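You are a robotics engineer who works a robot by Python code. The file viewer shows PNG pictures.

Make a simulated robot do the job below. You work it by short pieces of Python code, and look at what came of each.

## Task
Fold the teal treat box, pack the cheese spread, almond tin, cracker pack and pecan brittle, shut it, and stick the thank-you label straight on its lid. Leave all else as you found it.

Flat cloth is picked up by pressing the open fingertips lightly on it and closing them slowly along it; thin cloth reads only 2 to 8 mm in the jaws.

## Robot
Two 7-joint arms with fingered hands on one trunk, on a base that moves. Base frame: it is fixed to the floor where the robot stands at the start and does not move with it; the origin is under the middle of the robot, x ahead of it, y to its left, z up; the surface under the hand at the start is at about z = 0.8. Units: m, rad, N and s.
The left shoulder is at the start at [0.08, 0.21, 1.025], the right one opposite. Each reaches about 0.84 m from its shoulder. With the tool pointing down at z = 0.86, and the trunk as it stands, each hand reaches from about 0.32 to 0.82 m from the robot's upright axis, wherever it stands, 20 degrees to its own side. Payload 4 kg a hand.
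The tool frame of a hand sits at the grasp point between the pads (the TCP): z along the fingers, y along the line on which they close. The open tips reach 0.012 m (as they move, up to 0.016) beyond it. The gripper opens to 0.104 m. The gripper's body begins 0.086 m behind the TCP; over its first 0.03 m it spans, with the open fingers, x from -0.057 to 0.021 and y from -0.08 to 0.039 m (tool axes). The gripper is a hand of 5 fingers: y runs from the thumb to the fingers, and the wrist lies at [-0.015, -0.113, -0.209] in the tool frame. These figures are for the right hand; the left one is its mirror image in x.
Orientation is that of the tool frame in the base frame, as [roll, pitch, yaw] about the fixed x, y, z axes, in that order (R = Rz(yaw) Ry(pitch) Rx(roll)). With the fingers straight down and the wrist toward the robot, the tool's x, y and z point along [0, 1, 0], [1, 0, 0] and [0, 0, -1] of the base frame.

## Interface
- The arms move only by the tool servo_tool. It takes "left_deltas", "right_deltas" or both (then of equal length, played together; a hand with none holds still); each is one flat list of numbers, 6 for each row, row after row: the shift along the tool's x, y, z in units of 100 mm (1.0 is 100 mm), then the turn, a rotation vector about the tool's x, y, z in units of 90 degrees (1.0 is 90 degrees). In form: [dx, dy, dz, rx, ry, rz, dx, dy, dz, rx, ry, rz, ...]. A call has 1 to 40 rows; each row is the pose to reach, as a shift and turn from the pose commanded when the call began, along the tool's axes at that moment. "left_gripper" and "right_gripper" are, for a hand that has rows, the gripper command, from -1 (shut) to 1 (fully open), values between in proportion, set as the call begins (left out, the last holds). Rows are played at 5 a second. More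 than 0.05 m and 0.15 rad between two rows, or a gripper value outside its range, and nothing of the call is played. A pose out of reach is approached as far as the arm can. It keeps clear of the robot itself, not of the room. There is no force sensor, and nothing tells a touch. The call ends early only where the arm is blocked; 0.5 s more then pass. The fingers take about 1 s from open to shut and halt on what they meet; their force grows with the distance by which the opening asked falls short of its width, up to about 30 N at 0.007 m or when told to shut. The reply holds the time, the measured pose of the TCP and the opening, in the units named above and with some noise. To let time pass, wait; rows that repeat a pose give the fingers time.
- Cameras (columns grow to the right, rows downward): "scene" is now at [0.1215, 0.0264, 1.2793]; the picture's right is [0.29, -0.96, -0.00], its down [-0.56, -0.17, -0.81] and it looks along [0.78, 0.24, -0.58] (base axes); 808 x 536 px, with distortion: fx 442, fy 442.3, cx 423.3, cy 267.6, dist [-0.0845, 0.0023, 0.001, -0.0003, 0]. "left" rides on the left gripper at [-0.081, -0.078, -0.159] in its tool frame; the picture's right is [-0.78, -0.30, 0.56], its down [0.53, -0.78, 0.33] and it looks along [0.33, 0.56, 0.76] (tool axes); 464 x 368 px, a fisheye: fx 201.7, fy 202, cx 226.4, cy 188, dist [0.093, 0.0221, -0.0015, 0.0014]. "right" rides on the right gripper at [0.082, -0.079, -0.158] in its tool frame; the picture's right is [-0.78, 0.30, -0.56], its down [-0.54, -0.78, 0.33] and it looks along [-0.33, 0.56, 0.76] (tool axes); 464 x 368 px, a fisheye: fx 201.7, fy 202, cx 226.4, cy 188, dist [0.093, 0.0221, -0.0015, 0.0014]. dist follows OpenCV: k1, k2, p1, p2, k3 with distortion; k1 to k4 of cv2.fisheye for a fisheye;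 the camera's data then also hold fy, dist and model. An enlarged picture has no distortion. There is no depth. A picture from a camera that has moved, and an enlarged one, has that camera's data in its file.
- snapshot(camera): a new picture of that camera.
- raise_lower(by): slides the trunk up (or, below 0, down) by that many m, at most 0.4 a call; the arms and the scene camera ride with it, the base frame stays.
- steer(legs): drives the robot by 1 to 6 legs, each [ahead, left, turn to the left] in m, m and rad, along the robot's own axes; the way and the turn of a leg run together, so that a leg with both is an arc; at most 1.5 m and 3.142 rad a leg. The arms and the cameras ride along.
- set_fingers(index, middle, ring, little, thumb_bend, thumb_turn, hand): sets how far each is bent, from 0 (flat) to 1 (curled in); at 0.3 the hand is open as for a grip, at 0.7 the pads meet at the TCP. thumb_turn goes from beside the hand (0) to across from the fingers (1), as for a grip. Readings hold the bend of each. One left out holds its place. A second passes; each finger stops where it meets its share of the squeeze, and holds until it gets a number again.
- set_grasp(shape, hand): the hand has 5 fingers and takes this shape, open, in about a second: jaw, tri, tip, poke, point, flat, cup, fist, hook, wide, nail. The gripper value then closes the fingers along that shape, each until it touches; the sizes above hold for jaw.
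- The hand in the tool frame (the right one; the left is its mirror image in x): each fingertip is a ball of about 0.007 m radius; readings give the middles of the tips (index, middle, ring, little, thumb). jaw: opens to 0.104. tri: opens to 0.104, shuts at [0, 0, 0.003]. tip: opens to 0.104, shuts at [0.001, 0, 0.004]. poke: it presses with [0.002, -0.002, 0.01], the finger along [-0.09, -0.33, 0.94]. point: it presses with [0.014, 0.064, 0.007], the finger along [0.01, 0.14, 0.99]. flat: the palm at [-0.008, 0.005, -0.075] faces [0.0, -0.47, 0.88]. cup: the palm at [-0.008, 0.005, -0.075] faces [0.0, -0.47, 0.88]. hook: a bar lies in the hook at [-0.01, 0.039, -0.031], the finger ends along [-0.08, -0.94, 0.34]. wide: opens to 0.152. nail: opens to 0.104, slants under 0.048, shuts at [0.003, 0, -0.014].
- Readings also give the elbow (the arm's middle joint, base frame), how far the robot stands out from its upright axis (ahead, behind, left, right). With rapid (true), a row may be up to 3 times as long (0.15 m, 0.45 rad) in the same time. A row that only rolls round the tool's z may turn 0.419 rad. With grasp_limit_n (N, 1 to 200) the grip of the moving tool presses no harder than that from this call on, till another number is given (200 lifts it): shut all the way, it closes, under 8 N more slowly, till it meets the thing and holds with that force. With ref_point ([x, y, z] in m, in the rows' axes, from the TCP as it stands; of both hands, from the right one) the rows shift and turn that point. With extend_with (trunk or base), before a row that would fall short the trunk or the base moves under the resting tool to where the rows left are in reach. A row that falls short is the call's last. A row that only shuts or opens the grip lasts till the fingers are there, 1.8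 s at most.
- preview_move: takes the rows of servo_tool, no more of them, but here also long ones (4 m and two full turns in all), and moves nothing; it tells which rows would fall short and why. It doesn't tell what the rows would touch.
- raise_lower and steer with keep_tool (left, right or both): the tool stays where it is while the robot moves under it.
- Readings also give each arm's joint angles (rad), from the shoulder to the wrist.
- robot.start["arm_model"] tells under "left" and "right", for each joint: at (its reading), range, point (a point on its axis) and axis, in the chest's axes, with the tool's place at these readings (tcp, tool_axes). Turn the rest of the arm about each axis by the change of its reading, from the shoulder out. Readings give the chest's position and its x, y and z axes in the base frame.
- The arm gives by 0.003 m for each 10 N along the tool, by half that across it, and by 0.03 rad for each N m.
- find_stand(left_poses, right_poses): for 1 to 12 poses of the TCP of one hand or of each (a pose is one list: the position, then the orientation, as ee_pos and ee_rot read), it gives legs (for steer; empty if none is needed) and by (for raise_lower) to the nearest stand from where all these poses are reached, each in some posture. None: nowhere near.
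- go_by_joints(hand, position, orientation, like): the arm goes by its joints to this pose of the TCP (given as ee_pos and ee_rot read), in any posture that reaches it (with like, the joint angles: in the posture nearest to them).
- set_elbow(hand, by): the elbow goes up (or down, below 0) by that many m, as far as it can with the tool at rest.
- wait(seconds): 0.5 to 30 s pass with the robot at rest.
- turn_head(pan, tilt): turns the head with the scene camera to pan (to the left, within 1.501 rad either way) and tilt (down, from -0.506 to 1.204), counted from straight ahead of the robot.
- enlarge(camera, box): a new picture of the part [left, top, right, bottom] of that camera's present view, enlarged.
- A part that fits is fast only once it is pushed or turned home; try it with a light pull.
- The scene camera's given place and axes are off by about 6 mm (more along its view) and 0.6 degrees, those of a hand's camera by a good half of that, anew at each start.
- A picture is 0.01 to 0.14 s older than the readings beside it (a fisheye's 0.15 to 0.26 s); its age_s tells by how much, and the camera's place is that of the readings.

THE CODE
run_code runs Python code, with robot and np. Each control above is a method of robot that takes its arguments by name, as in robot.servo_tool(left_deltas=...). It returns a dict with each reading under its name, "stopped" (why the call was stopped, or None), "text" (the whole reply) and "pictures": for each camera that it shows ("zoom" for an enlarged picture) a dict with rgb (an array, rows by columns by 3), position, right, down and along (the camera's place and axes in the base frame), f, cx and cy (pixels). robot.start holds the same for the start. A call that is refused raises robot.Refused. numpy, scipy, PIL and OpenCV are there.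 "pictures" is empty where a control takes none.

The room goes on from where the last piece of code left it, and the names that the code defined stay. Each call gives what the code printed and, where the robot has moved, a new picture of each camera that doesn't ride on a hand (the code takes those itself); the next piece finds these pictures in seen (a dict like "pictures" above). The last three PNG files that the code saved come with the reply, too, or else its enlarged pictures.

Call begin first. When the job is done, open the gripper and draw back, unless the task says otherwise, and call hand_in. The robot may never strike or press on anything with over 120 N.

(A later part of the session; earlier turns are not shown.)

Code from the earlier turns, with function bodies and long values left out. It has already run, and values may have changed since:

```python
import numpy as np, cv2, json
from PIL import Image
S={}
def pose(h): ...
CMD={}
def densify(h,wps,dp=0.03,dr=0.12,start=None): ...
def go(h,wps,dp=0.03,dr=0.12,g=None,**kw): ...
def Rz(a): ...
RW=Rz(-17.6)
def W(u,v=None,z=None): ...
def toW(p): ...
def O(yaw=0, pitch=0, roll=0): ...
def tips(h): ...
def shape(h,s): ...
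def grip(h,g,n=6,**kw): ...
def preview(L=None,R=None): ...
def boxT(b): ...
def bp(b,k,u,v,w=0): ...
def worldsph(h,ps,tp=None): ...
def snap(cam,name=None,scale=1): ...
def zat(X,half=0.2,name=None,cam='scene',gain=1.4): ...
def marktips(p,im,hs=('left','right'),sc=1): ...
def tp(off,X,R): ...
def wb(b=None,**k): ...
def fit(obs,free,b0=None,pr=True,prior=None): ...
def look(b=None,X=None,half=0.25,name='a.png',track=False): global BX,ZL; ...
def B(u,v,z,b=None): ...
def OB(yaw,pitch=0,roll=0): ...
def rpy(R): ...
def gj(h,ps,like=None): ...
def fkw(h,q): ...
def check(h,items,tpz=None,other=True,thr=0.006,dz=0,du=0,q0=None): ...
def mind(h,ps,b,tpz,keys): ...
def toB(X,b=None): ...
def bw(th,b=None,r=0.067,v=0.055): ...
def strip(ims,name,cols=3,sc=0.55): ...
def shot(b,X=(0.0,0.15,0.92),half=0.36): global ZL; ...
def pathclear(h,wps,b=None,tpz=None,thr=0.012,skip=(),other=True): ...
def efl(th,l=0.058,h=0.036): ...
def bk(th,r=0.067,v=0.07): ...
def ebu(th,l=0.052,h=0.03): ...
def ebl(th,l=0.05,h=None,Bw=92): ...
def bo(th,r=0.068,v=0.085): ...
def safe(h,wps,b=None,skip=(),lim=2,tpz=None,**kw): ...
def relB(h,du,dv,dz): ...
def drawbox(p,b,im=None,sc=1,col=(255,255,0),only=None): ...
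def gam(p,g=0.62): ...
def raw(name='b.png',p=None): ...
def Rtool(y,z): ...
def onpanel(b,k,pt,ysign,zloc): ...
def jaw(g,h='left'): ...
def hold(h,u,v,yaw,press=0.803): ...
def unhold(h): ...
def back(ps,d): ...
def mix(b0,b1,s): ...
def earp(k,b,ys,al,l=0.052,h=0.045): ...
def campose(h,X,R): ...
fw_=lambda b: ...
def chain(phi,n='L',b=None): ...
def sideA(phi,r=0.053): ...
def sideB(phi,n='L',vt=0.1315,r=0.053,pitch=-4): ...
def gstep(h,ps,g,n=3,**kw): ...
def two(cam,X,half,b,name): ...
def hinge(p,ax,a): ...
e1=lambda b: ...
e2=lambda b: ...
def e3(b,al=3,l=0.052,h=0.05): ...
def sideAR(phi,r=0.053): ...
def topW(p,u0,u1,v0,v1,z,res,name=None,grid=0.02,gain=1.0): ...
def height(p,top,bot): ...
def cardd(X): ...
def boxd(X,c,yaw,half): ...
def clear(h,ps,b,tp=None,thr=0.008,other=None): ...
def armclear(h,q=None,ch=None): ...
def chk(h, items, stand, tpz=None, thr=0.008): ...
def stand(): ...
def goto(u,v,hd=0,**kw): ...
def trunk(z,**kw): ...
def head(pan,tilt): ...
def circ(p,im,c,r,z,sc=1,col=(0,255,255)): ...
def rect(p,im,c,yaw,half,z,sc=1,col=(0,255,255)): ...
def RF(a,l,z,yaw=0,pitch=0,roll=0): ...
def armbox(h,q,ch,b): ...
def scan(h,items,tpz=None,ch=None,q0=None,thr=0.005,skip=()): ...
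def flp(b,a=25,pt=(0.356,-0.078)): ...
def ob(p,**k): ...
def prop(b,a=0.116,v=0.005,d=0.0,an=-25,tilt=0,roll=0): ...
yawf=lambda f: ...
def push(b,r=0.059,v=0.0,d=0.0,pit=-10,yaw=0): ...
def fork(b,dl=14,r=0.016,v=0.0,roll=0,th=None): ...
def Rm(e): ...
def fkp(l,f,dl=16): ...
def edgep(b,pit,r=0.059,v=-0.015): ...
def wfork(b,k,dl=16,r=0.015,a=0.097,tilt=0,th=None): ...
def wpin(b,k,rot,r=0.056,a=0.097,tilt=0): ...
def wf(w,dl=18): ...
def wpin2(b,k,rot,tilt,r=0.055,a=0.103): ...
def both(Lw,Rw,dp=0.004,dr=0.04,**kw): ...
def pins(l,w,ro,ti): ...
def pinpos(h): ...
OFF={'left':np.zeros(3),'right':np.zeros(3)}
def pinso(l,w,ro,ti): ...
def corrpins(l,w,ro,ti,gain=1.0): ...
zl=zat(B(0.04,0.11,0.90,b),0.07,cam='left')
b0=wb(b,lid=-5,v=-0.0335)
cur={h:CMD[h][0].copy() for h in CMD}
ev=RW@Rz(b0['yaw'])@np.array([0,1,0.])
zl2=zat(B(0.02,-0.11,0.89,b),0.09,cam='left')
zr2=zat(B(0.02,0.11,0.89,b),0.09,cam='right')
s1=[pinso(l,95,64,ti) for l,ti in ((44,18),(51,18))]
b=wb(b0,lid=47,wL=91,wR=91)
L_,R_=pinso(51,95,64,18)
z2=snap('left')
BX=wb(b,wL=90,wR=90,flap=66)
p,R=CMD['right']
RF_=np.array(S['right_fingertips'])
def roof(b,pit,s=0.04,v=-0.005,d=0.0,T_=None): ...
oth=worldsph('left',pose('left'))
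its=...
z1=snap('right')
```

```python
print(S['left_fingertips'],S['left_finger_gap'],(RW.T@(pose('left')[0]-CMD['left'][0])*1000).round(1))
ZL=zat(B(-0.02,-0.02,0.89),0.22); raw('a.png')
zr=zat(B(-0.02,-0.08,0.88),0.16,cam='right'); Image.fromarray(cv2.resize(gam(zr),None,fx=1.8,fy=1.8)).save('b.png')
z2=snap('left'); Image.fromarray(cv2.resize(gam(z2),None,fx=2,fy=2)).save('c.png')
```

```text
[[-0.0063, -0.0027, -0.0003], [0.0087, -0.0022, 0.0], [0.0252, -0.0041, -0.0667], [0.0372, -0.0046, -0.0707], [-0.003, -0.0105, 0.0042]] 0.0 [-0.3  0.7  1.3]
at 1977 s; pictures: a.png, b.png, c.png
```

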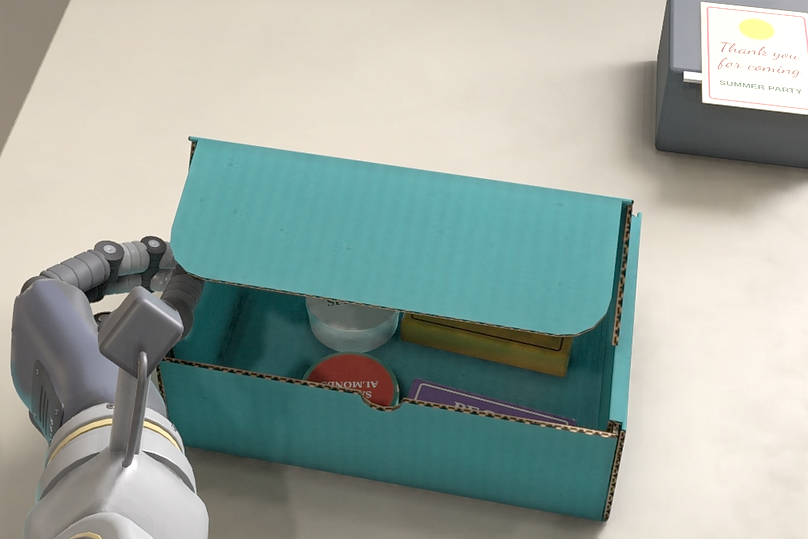

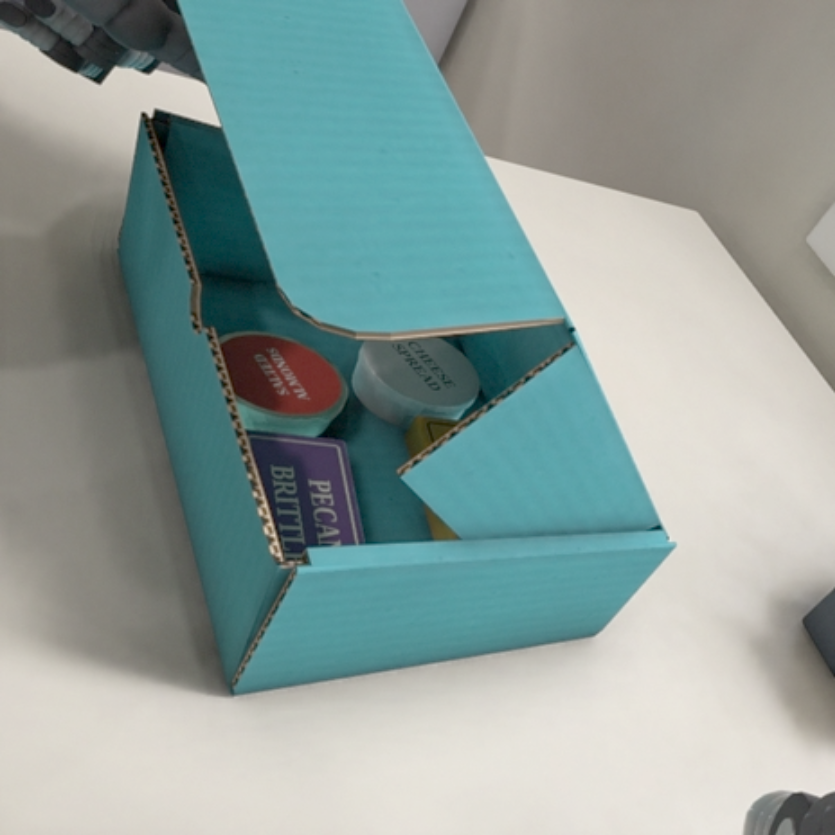

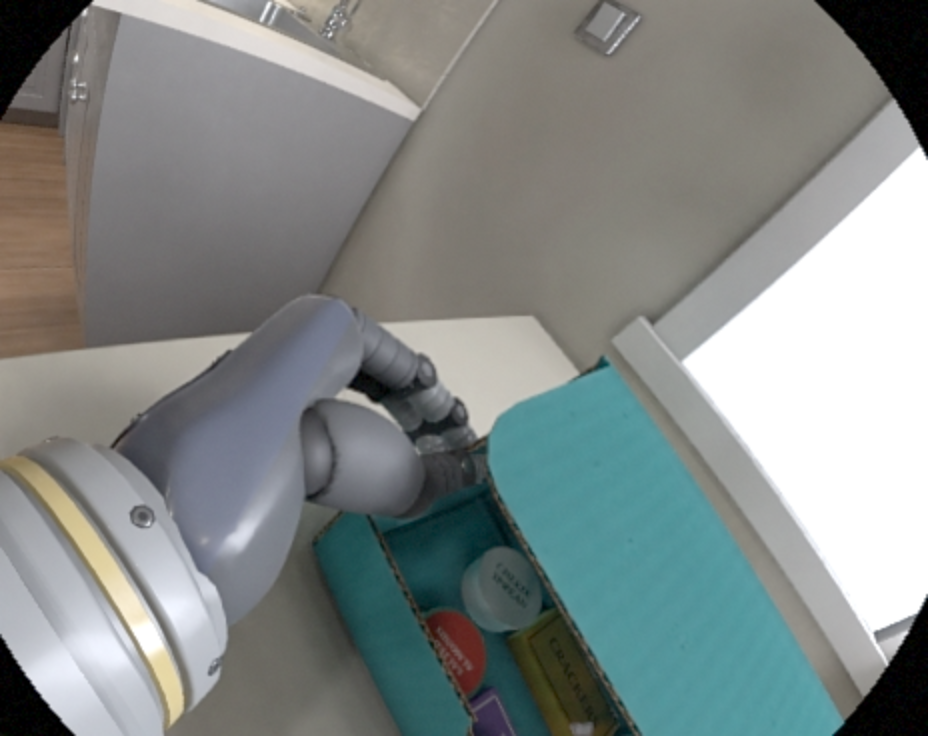

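```python
s=1/1.8
b=fit(ob(ZL,FtR=(620,437),FbR=(603,520),Ftop=(220,367),Ftop_=(520,422),Fbot=(300,466),lL=(190,137),lR=(633,202),ftip=(260,287),ftip_=(520,331),nL=(361,393),nR=(403,400),wR1=(618,343))+ob(zr,FtR=(290*s,568*s),FbR=(233*s,692*s),FtL=(143*s,115*s),wR1=(400*s,472*s),lR=(574*s,329*s),ftR=(290*s,305*s)),['u','v','yaw','lid','F','flap','wR'],wb(BX,yaw=-8,u=0.08,v=-0.06))
BX=wb(b,wR=90)
print(np.linalg.inv(boxT(BX)['wL'])@np.r_[(tips('left')[:2].mean(0)+tips('left')[4])/2,1])
Image.fromarray(marktips(ZL,drawbox(ZL,BX))).save('a.png'); Image.fromarray(drawbox(zr,BX,sc=1.8)).save('b.png')
oth=worldsph('left',pose('left'))
its=[((l,f,pt),roof(wb(lid=l,flap=f),pt),wb(lid=l,flap=f)) for l,f,pt in ((BX['lid'],66,20),)]
scan('right',its,RF_,thr=0.015)
for _,ps,b_ in its:
    P=worldsph('right',ps,RF_); print('  min other',round((np.linalg.norm(P[0][:,None]-oth[0],axis=-1)-P[1][:,None]-oth[1]).min(),3))
```

```text
{'u': 0.083, 'v': -0.0591, 'yaw': -8.4326, 'lid': 47.1023, 'F': 85.9765, 'flap': 65.7963, 'wR': 89.1782} res [ -2.  -2.  -1.   0.  -1.   3.  -0.   3.   1.   1.  -2.   0.   3.   2.  -1.   1.  -1.  -2.  -1. -10.  -3.  -7.  -2.  -2.  -1.   1.   5.  -1.   4.
  -4.   2.]
[ 0.2623  0.1763 -0.0055  1.    ]
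  (47.10233642383215, 66, 20) ik 0.000 [ 0.   1.4 -1.   0.9  0.8 -1.7  0.9] elb [-0.17 -0.28  1.12] tab 0.264 box 0.162 {'m-lid': 0, 'l-lid': 15, 'i-lid': 0, 'r-lid': 3, 't-flap': 14}
  min other 0.105
at 1977 s; pictures: a.png, b.png
```

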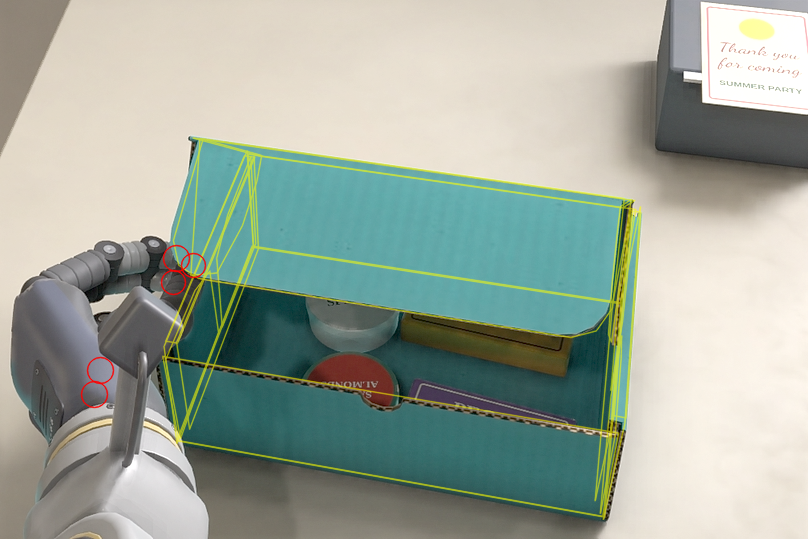

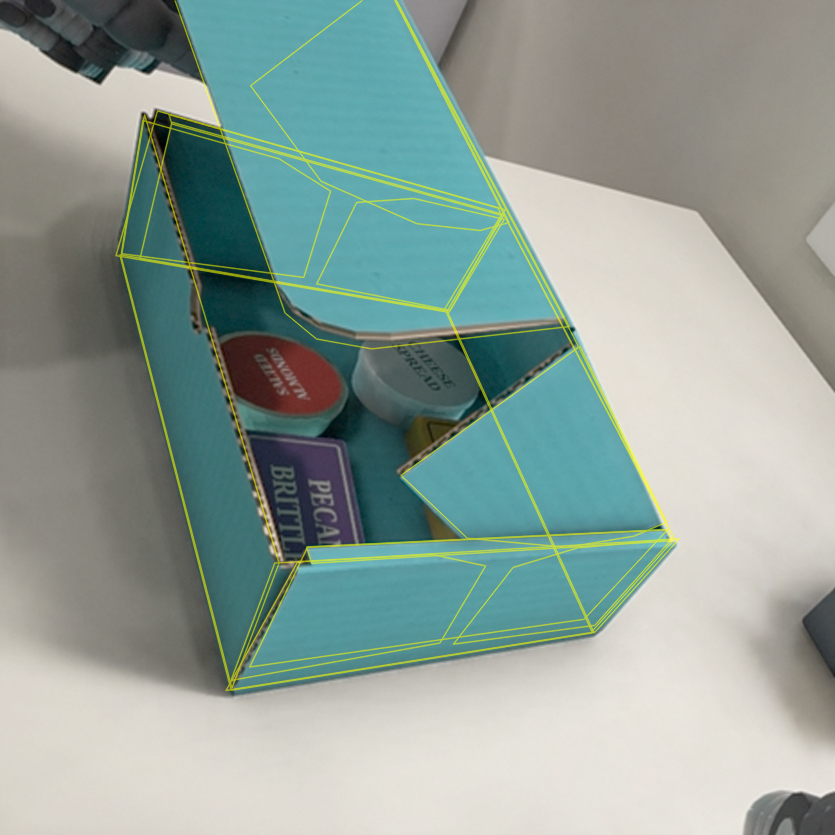

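```python
r0=roof(BX,18,d=0.0005)
safe('right',[(roof(BX,10,d=0.03)[0]+RW@np.array([-0.02,-0.08,0.05]),O(10,5)),(roof(BX,18,d=0.02)[0]+np.array([0,0,0.02]),r0[1]),roof(BX,18,d=0.008)],quiet=True)
e=pose('right')[0]-CMD['right'][0]; print((RW.T@e*1000).round(1))
go('right',[(r0[0]-e,r0[1])],dp=0.003)
print(clear('right',pose('right'),BX,None,0.02))
grip('left',-0.55,n=5)
go('left',[relB('left',-0.03,0.002,0.006)],dp=0.006)
print(clear('left',pose('left'),BX,None,0.02))
z1=snap('right'); z2=snap('left'); Image.fromarray(np.hstack([marktips(z2,drawbox(z2,BX,sc=1.5),sc=1.5),marktips(z1,drawbox(z1,BX,sc=1.5),sc=1.5)])).save('c.png')
```

```text
clear {'m-lid': (8, 18), 'i-lid': (8, 18), 'r-lid': (11, 18)}
[-0.4  1.2  1.4]
right err mm [-0.   0.6  1.8] rot deg [-0.2 -0.2  0.2] gap 0.0698
{'m-lid': 1, 'l-lid': 17, 'i-lid': 1, 'r-lid': 5, 't-flap': 12}
left err mm [-0.2  0.2  1.3] rot deg [-0.  -0.1 -0. ] gap 0.0233
{'t-wL': 15}
at 1985 s; pictures: scene, c.png
```

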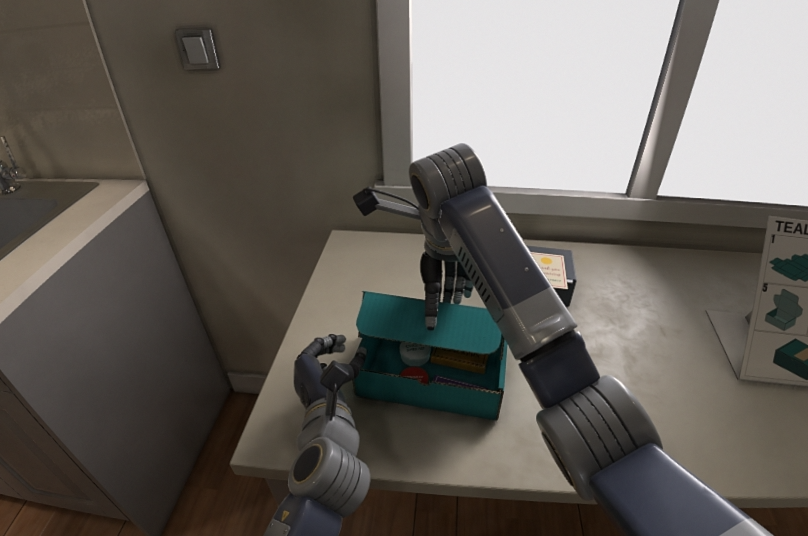

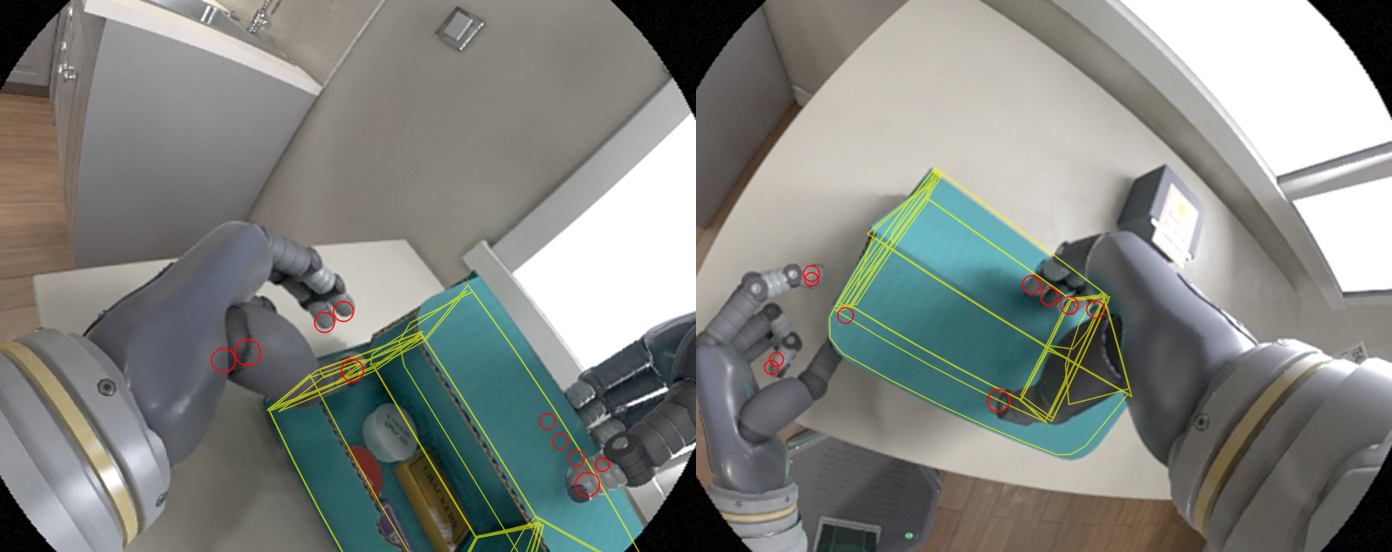

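```python
safe('left',[relB('left',-0.035,0.005,0.0),relB('left',-0.05,0.08,0.02)],dp=0.01,quiet=True)
grip('left',-0.9,n=3)
safe('left',[(W(B(-0.06,0.25,0.92)),OB(-60,-45)),(W(B(-0.005,0.23,0.865)),OB(-90,-30))],quiet=True)
print(S['left_joint angles'])
zl=zat(B(-0.03,0.05,0.91),0.17,cam='left'); Image.fromarray(marktips(zl,drawbox(zl,BX,sc=1.8),sc=1.8)).save('b.png')
look(X=B(0.0,0.0,0.90),half=0.2)
```

```text
Traceback (most recent call last):
  File "code197", line 3, in <module>
    safe('left',[(W(B(-0.06,0.25,0.92)),OB(-60,-45)),(W(B(-0.005,0.23,0.865)),OB(-90,-30))],quiet=True)
    ~~~~^^^^^^^^^^^^^^^^^^^^^^^^^^^^^^^^^^^^^^^^^^^^^^^^^^^^^^^^^^^^^^^^^^^^^^^^^^^^^^^^^^^^^^^^^^^^^^^
  File "code69", line 8, in safe
    if not t.startswith('every'): raise RuntimeError(t)
                                  ^^^^^^^^^^^^^^^^^^^^^
RuntimeError: left hand would fall short: row 19, 20, 21, 22, 23 (row 19: joint 4 at its end (1 is at the shoulder); short by 0.004 m and 0.017 rad; no clear posture reaches the last pose from here; it does with the base 0.2 m ahead and 0.0 to the left; with extend_with the robot looks for a place from which the rows are in reach)
left fingertips at the last pose, as now bent (base frame): [[1.018, 0.311, 0.868], [1.033, 0.303, 0.868], [1.067, 0.336, 0.91], [1.078, 0.335, 0.916], [1.033, 0.324, 0.858]]
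at 1990 s; pictures: scene
```

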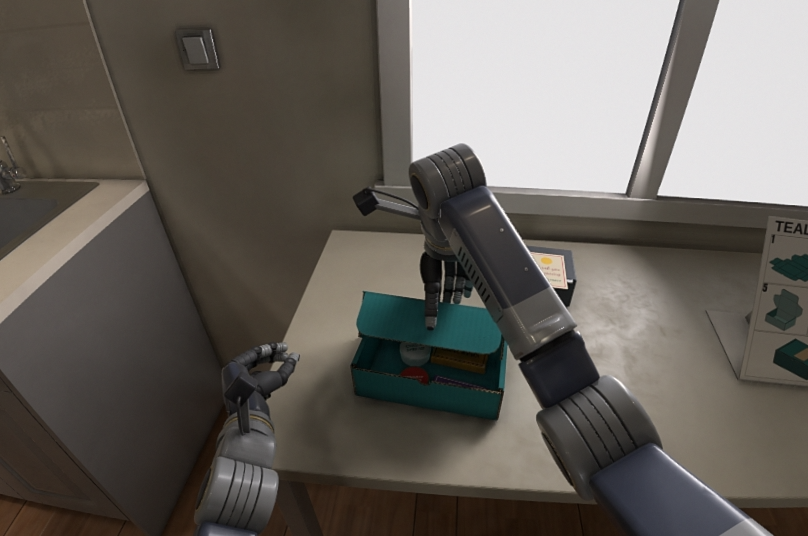

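```python
for wps in ([(W(B(-0.07,0.22,0.90)),OB(-50,-40)),(W(B(-0.025,0.20,0.865)),OB(-68,-22))],[(W(B(-0.07,0.22,0.90)),OB(-50,-40)),(W(B(-0.04,0.20,0.865)),OB(-55,-20))]):
    try:
        safe('left',wps,quiet=True); break
    except RuntimeError as ex: print(str(ex)[:150])
print(S['left_joint angles'])
zl=zat(B(-0.03,0.05,0.91),0.17,cam='left'); print(toB(toW(zl['position']))); Image.fromarray(marktips(zl,drawbox(zl,BX,sc=1.8),sc=1.8)).save('b.png')
look(X=B(0.0,0.0,0.90),half=0.2)
```

```text
[0.253, 1.255, 0.243, 0.087, 0.785, -1.527, -1.822]
[[-0.1458  0.2952  0.9789]]
at 1995 s; pictures: scene, b.png, a.png
```

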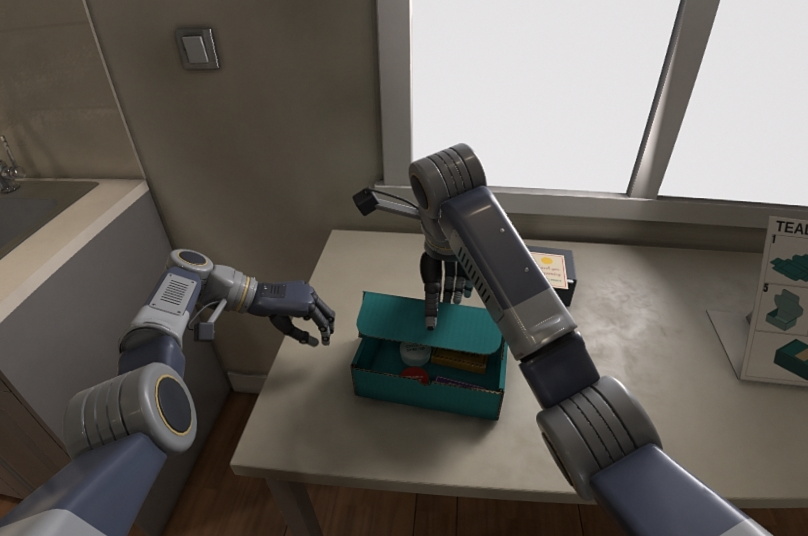

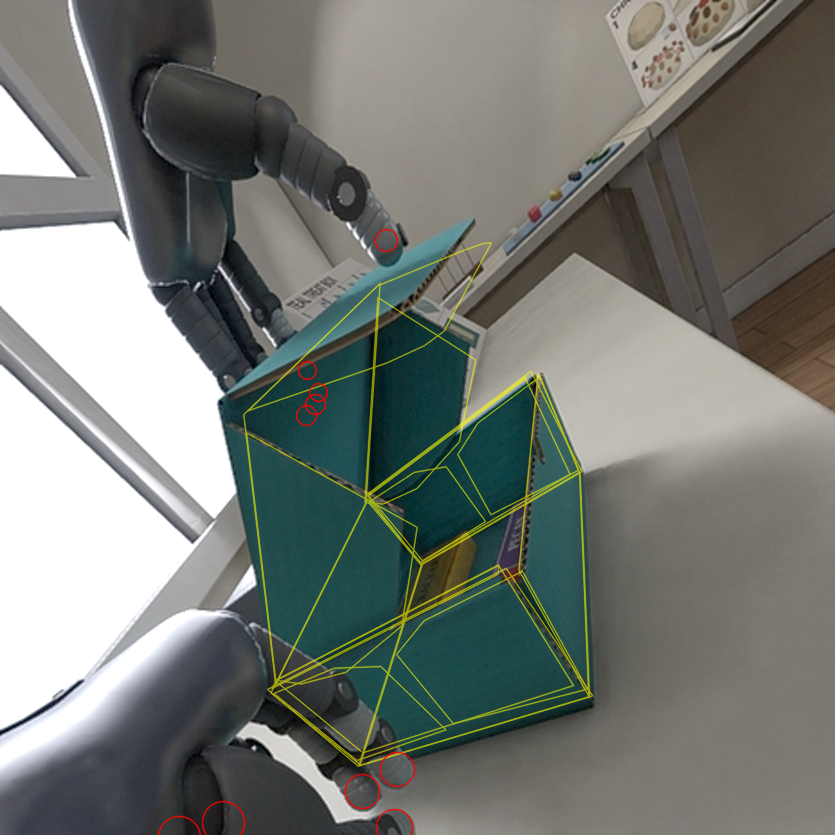

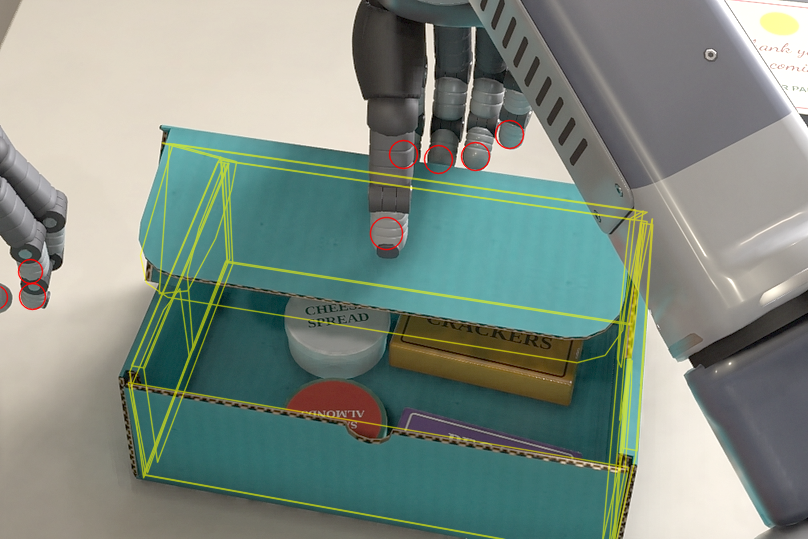

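```python
s=1/1.8
BX=fit(ob(ZL,FtL=(124,380),FtR=(631,472),FbL=(140,477),lL=(162,126),ftip=(240,289),ftip_=(520,333),nL=(345,421),nR=(392,430))+ob(zl,lL=(222*s,402*s),wL1=(403*s,511*s),FbL=(594*s,702*s),FtR=(540*s,375*s),FbR=(583*s,472*s),ftR=(473*s,220*s)),['u','v','yaw','lid','F','flap'],wb(BX,lid=43.5))
print(clear('right',pose('right'),BX,None,0.02)); Image.fromarray(marktips(zl,drawbox(zl,BX,sc=1.8),sc=1.8)).save('b.png')
from scipy.optimize import brentq
def roofsolve(b,s_,T_,v=0.002):
    Ti=np.linalg.inv(boxT(b)['flap'])
    def f(pit):
        ps=roof(b,pit,s_,v,0,T_); q=Ti@np.r_[toW(ps[0]+ps[1]@T_[4]),1]; return q
    pit=brentq(lambda x:f(x)[2]+0.009,-60,45); q=f(pit); ps=roof(b,pit,s_,v,0,T_)
    return ps,pit,q[0]-0.304,toB(toW(ps[0]+ps[1]@T_[4]),b)[0]
for g,s_ in ((0.35,0.04),(0.35,0.05),(0.2,0.04),(0.2,0.035)):
    T_=RF_.copy(); dy=(0.35-g)*0.0258; T_[:4,1]-=dy; T_[4,1]+=dy
    print('g',g,'s',s_,[ (l,f,round(r[1]),round(r[2],3),r[3][[0,2]].round(3).tolist()) for l,f in ((52,67),(54,85),(54,101),(62,101),(68,101)) for r in [roofsolve(wb(lid=l,flap=f),s_,T_)]])
for l in (54,58,62,64,66,68,72): print(l,[toB(bp(wb(lid=l,flap=f),'flap',0.377,0,-0.0015))[0][[0,2]].round(4).tolist() for f in (94,98,102)])
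print('F top inner',toB(bp(BX,'F',-0.155,0,0.0015))[0])
```

```text
{'u': 0.081, 'v': -0.0584, 'yaw': -9.0105, 'lid': 44.018, 'F': 87.6095, 'flap': 65.4913} res [ 1.  2. -6. -1.  0.  3.  1.  0.  3.  0.  1.  0. -1. -1.  1.  4. -0.  3.  1. -4.  0. -2.  2. -2.  3.  1.]
{'m-lid': -2, 'l-lid': 13, 'i-lid': -2, 'r-lid': 2, 't-flap': 5}
g 0.35 s 0.04 [(52, 67, 2, np.float64(0.049), [-0.084, 0.963]), (54, 85, -13, np.float64(0.057), [-0.085, 0.937]), (54, 101, -27, np.float64(0.067), [-0.078, 0.917]), (62, 101, -35, np.float64(0.067), [-0.081, 0.895]), (68, 101, -41, np.float64(0.067), [-0.082, 0.878])]
g 0.35 s 0.05 [(52, 67, 10, np.float64(0.039), [-0.075, 0.967]), (54, 85, -5, np.float64(0.048), [-0.078, 0.944]), (54, 101, -19, np.float64(0.06), [-0.075, 0.923]), (62, 101, -27, np.float64(0.06), [-0.079, 0.901]), (68, 101, -33, np.float64(0.06), [-0.08, 0.885])]
g 0.2 s 0.04 [(52, 67, 5, np.float64(0.04), [-0.076, 0.967]), (54, 85, -9, np.float64(0.047), [-0.078, 0.944]), (54, 101, -23, np.float64(0.057), [-0.073, 0.926]), (62, 101, -31, np.float64(0.057), [-0.078, 0.904]), (68, 101, -37, np.float64(0.057), [-0.079, 0.888])]
g 0.2 s 0.035 [(52, 67, 1, np.float64(0.045), [-0.08, 0.965]), (54, 85, -14, np.float64(0.052), [-0.081, 0.941]), (54, 101, -28, np.float64(0.06), [-0.074, 0.923]), (62, 101, -36, np.float64(0.06), [-0.079, 0.901]), (68, 101, -42, np.float64(0.06), [-0.08, 0.885])]
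54 [[-0.0812, 0.913], [-0.0769, 0.9101], [-0.0725, 0.9076]]
58 [[-0.083, 0.9017], [-0.0786, 0.8992], [-0.074, 0.8969]]
62 [[-0.0841, 0.8903], [-0.0795, 0.8881], [-0.0748, 0.8862]]
64 [[-0.0843, 0.8846], [-0.0796, 0.8826], [-0.0748, 0.8808]]
66 [[-0.0843, 0.8789], [-0.0796, 0.877], [-0.0748, 0.8755]]
68 [[-0.0842, 0.8732], [-0.0794, 0.8715], [-0.0745, 0.8701]]
72 [[-0.0833, 0.8618], [-0.0784, 0.8604], [-0.0734, 0.8594]]
F top inner [-0.0795 -0.      0.8808]
at 1995 s; pictures: b.png
```

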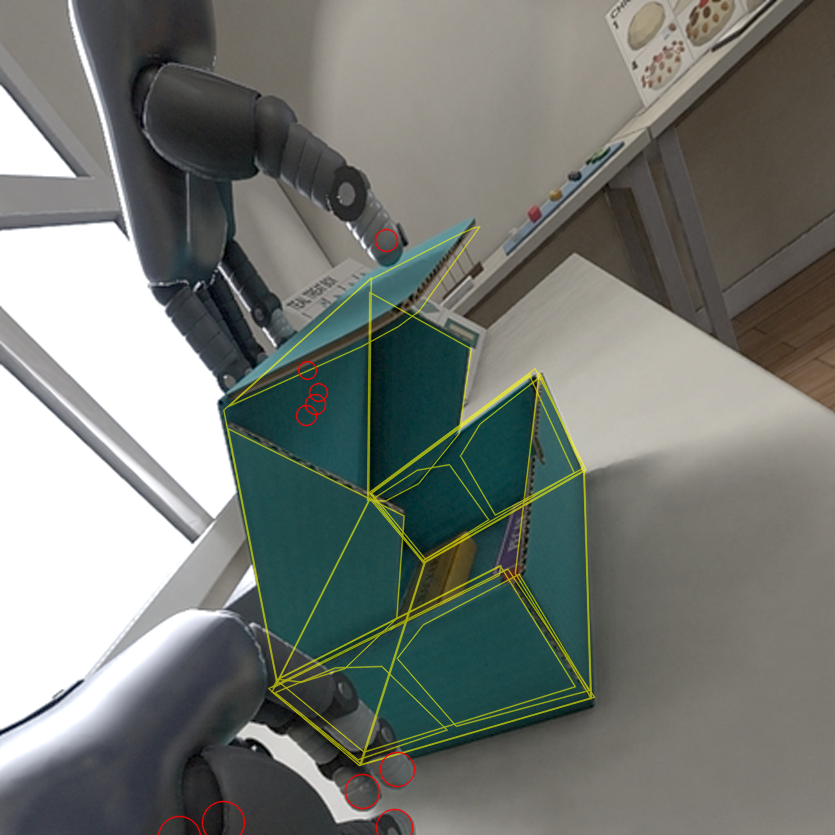

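```python
q=np.linalg.inv(boxT(BX)['lid'])@np.r_[tips('right')[:2].mean(0),1]; print(q)
p,R=CMD['right']; gstep('right',(p+R[:,1]*0.004,R),0.2,n=4); grip('right',0.2,n=2)
RF_=np.array(S['right_fingertips']); print(RF_)
S0=0.304-(np.linalg.inv(boxT(BX)['lid'])@np.r_[tips('right')[:2].mean(0),1])[0]; print(S0)
S0=float(np.clip(S0,0.038,0.044)); b0=dict(BX)
def rs(l,f): return roofsolve(wb(b0,lid=l,flap=f),S0,RF_,v=-0.002)[0]
def rstate():
    t=tips('right'); c=t[:2].mean(0)
    l=brentq(lambda l:(np.linalg.inv(boxT(wb(b0,lid=l))['lid'])@np.r_[c,1])[2]+0.0085,20,110)
    try: f=brentq(lambda f:(np.linalg.inv(boxT(wb(b0,lid=l,flap=f))['flap'])@np.r_[t[4],1])[2]+0.009,30,140)
    except Exception: f=np.nan
    return round(l,1),round(f,1)
wp=[roof(wb(b0,lid=48),14,S0,-0.002),rs(52,66),rs(53,76),rs(54,86)]
print(preview(R=densify('right',wp+[rs(55,104),rs(62,104),rs(69,104)]))[:100])
go('right',wp,dp=0.003,dr=0.03)
l,f=rstate(); print(l,f); b=wb(b0,lid=l,flap=f)
zl=zat(B(-0.03,0.05,0.91),0.15,cam='left'); Image.fromarray(marktips(zl,drawbox(zl,b,sc=1.8),sc=1.8)).save('b.png')
look(b,X=B(0.0,0.0,0.89),half=0.2)
```

```text
[ 0.263  -0.0048 -0.0064  1.    ]
[[ 0.006   0.0381  0.0038]
 [-0.0104  0.0378  0.0039]
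 [-0.0268  0.0376  0.0004]
 [-0.0432  0.0392 -0.0122]
 [ 0.0004 -0.0386  0.0038]]
0.04094879627125236
every row is in reach
right fingertips at the last pose, as now bent (base frame): [[0.919, 0.123, 0
right err mm [-1.3  0.6  0.6] rot deg [-0.   0.3 -0.1] gap 0.0651
54.3 82.0
at 2001 s; pictures: scene, b.png, a.png
```

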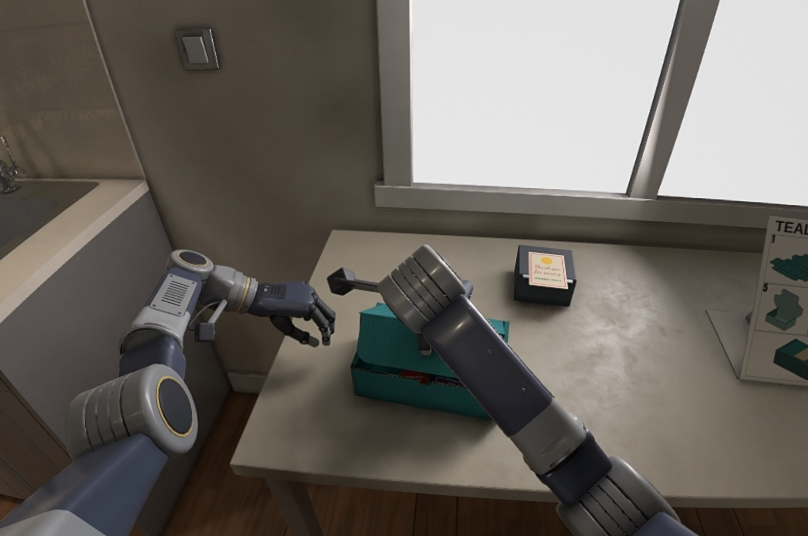

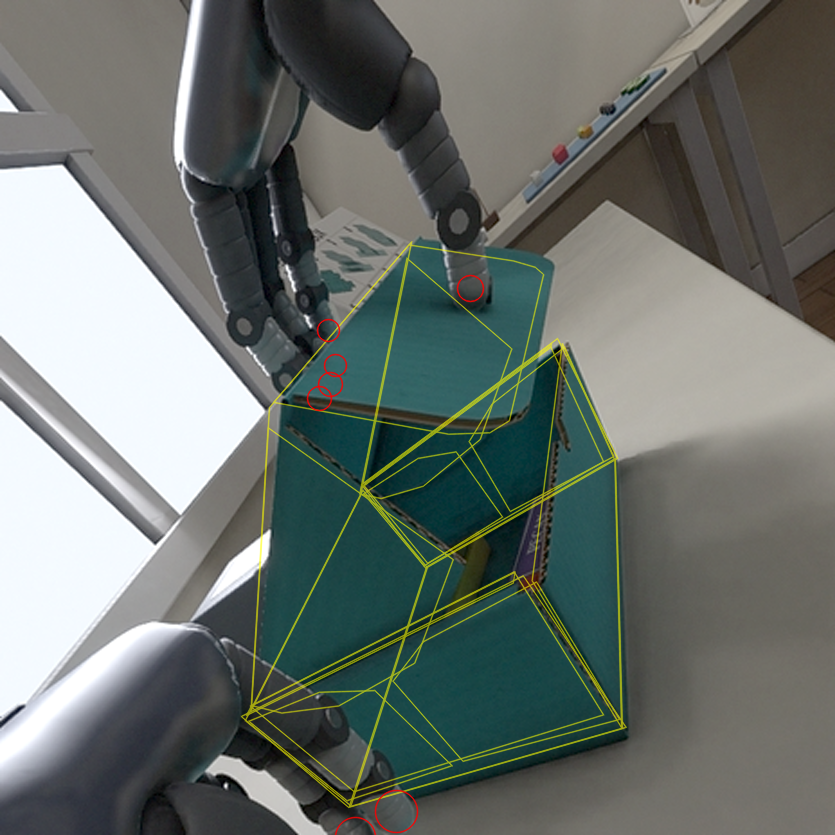

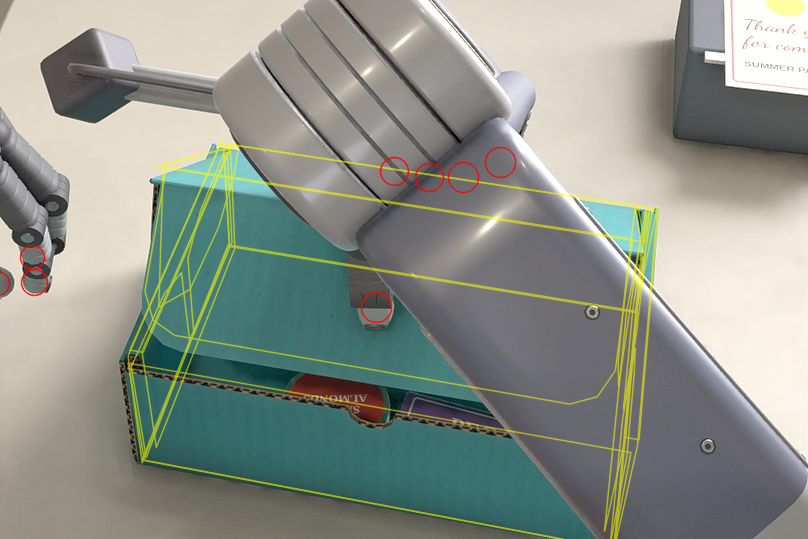

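```python
go('right',[rs(54,74),roof(wb(b0,lid=52),12,S0,-0.002),roof(wb(b0,lid=45),15,S0,-0.002),roof(wb(b0,lid=38),15,S0,-0.002)],dp=0.004,dr=0.04)
b=wb(b0,lid=50,flap=66)
zl=zat(B(-0.03,0.05,0.91),0.15,cam='left'); Image.fromarray(marktips(zl,drawbox(zl,b,sc=1.8),sc=1.8)).save('b.png')
look(b,X=B(0.0,0.0,0.89),half=0.2)
```

```text
right err mm [-0.7  1.5  0.1] rot deg [-0.1 -0.1  0.1] gap 0.063
at 2005 s; pictures: scene, b.png, a.png
```

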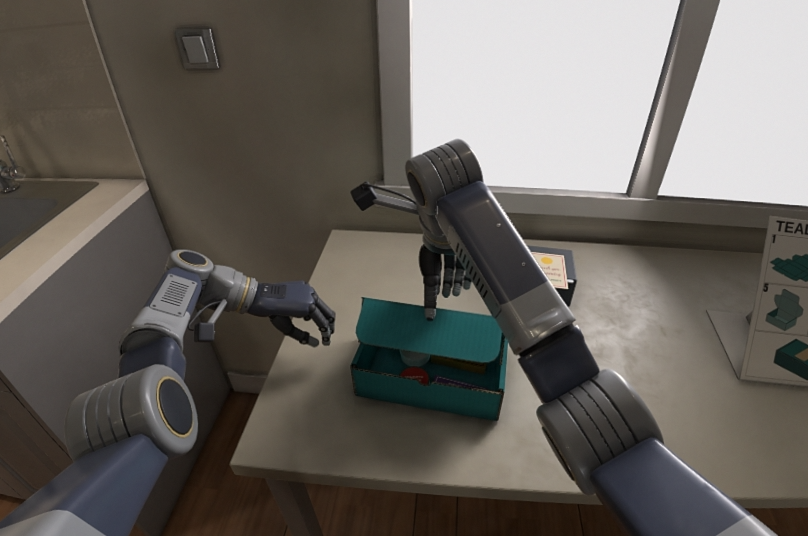

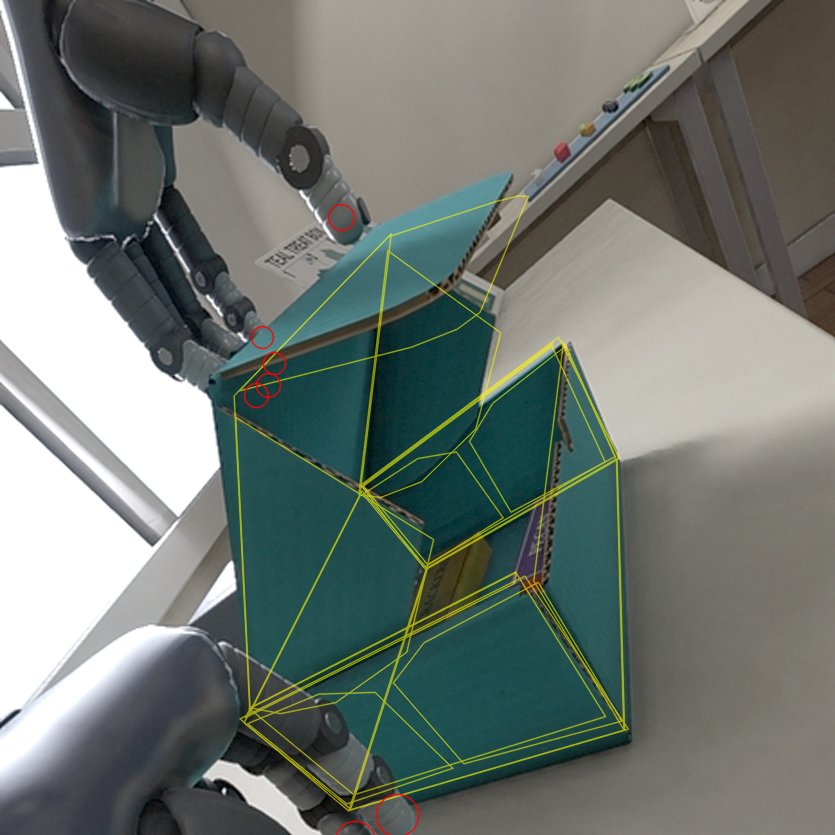

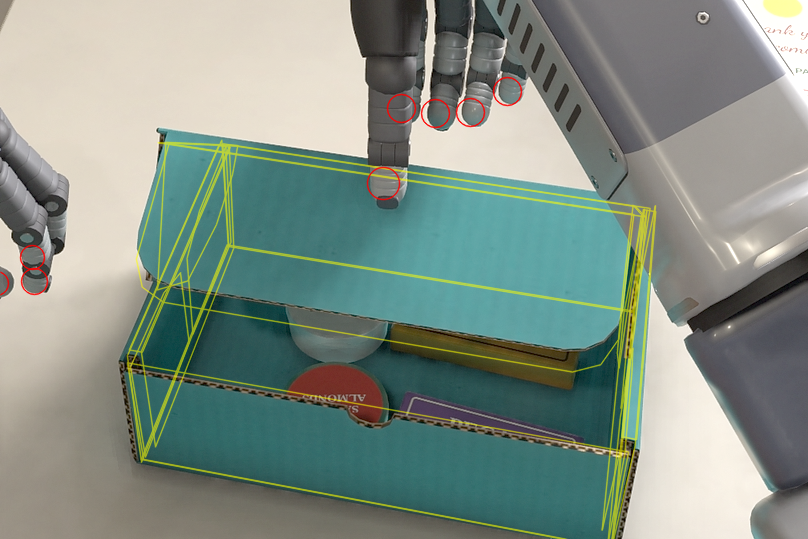

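```python
s=1/1.8
BX=fit(ob(ZL,FtL=(124,365),FtR=(633,457),FbL=(139,462),lL=(158,129),ftip=(240,296),ftip_=(520,341),nL=(347,407),nR=(394,415))+ob(zl,lL=(211*s,380*s),wL1=(423*s,524*s),FbL=(629*s,738*s),FtR=(569*s,345*s),FbR=(619*s,458*s),ftR=(513*s,177*s),wR1=(495*s,317*s)),['u','v','yaw','lid','F','flap'],wb(BX,lid=47))
b0=dict(BX)
def squeeze(l,f,r,s_,v=0.0):
    b=wb(b0,lid=l,flap=f); Xt=bp(b,'flap',0.304+r,v,-0.009); Xf=bp(b,'lid',0.304-s_,v,-0.0085)
    y=Xf-Xt; sp=np.linalg.norm(y); R=Rtool(y,np.array([0,0,-1.]))
    return (W((Xt+Xf)/2)-R@np.array([0,0,0.0038]),R),(sp-0.0665)/0.052
def rstate():
    t=tips('right'); c=t[:2].mean(0)
    l=brentq(lambda l:(np.linalg.inv(boxT(wb(b0,lid=l))['lid'])@np.r_[c,1])[2]+0.0085,20,110)
    try: f=brentq(lambda f:(np.linalg.inv(boxT(wb(b0,lid=l,flap=f))['flap'])@np.r_[t[4],1])[2]+0.009,30,140)
    except Exception: f=np.nan
    return round(l,1),round(f,1)
def see(b,half=0.15):
    global zl
    zl=zat(B(-0.03,0.05,0.905),half,cam='left'); Image.fromarray(marktips(zl,drawbox(zl,b,sc=1.8),sc=1.8)).save('b.png'); look(b,X=B(0.0,0.0,0.88),half=0.2)
L0=BX['lid']
ps,g=squeeze(L0,BX['flap'],0.061,0.057); print(g)
gstep('right',(CMD['right'][0]+np.array([0,0,0.008]),CMD['right'][1]),min(1,g),n=4)
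go('right',[back(ps,0.012),ps],dp=0.004,dr=0.05)
print(rstate())
for l,f,r,s_ in ((L0+0.5,75,0.059,0.055),(L0+1,84,0.0575,0.0535),(L0+1.5,92,0.056,0.052)):
    ps,g=squeeze(l,f,r,s_); gstep('right',ps,g-0.02,n=4,grasp_limit_n=25); print(round(g,2),rstate(),S['right_finger_gap'])
l,f=rstate(); see(wb(b0,lid=l,flap=f))
```

```text
{'u': 0.0799, 'v': -0.0581, 'yaw': -8.9378, 'lid': 47.1195, 'F': 87.616, 'flap': 66.1656} res [ 1.  2. -5. -1.  1.  3.  1. -1.  1. -1.  0. -0. -2. -1.  1.  4. -2.  1.  2. -8. -1. -4.  1. -2. -0. -0. -1.  2.]
0.8274702170855035
right err mm [-1.4  1.  -0.8] rot deg [0.  0.2 0.1] gap 0.095
(48.6, 62.2)
0.69 (49.6, 73.9) 0.0901
0.56 (49.4, 82.3) 0.0913
0.43 (48.5, 90.6) 0.0903
at 2016 s; pictures: scene, b.png, a.png
```

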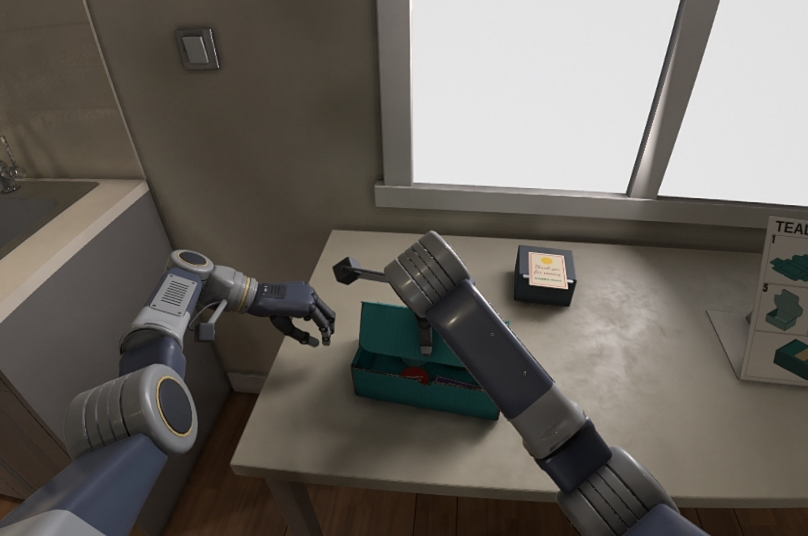

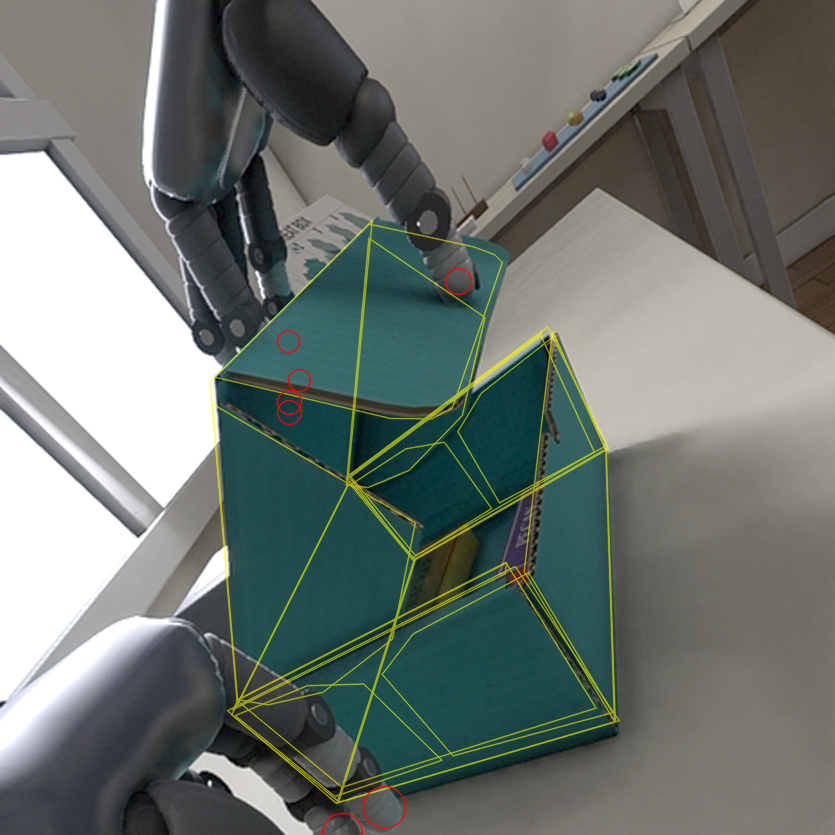

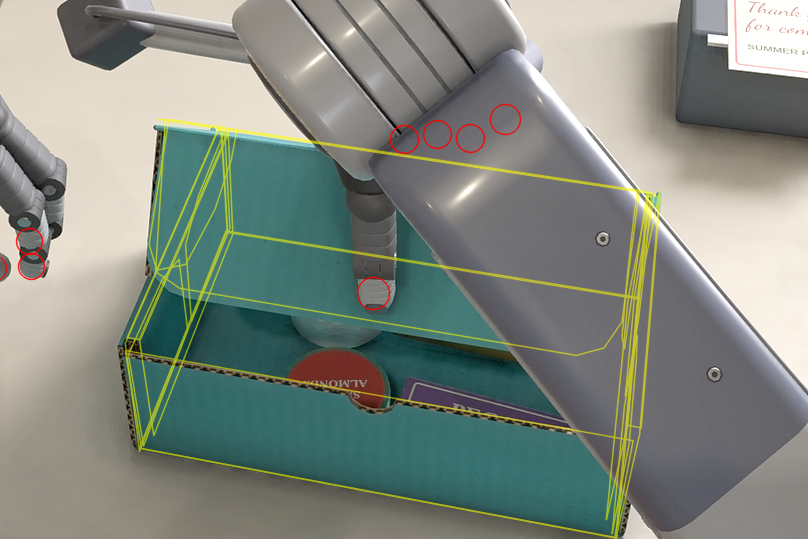

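```python
def contacts():
    l,f=rstate(); T=boxT(wb(b0,lid=l,flap=f)); t=tips('right')
    return l,f,'r',round((np.linalg.inv(T['flap'])@np.r_[t[4],1])[0]-0.304,4),'s',round(0.304-(np.linalg.inv(T['lid'])@np.r_[t[:2].mean(0),1])[0],4),S['right_finger_gap'],(RW.T@(pose('right')[0]-CMD['right'][0])*1000).round(1)
print(contacts(),S['right_fingertips'],S['right_bend'])
grip('right',0.25,n=6); print(contacts(),S['right_fingertips'],S['right_bend'])
l,f=rstate(); see(wb(b0,lid=l,flap=f))
```

```text
(48.5, 90.6, 'r', np.float64(0.0604), 's', np.float64(0.0541), 0.0903, array([-0.9,  0.5, -0.9])) [[0.0044, 0.0446, 0.0053], [-0.0105, 0.0497, 0.0039], [-0.0269, 0.047, 0.0006], [-0.0423, 0.0475, -0.0148], [0.0, -0.0473, 0.0044]] [0.37, 0.37, 0.4, 0.4, 0.37, 0.98]
(48.2, 91.1, 'r', np.float64(0.0605), 's', np.float64(0.0552), 0.0902, array([-1.2,  0.3, -1. ])) [[0.0045, 0.0474, 0.006], [-0.0105, 0.0497, 0.0039], [-0.0269, 0.047, 0.0006], [-0.0423, 0.0475, -0.0148], [-0.0003, -0.0464, 0.0041]] [0.36, 0.37, 0.4, 0.4, 0.37, 0.98]
at 2027 s; pictures: scene, b.png, a.png
```

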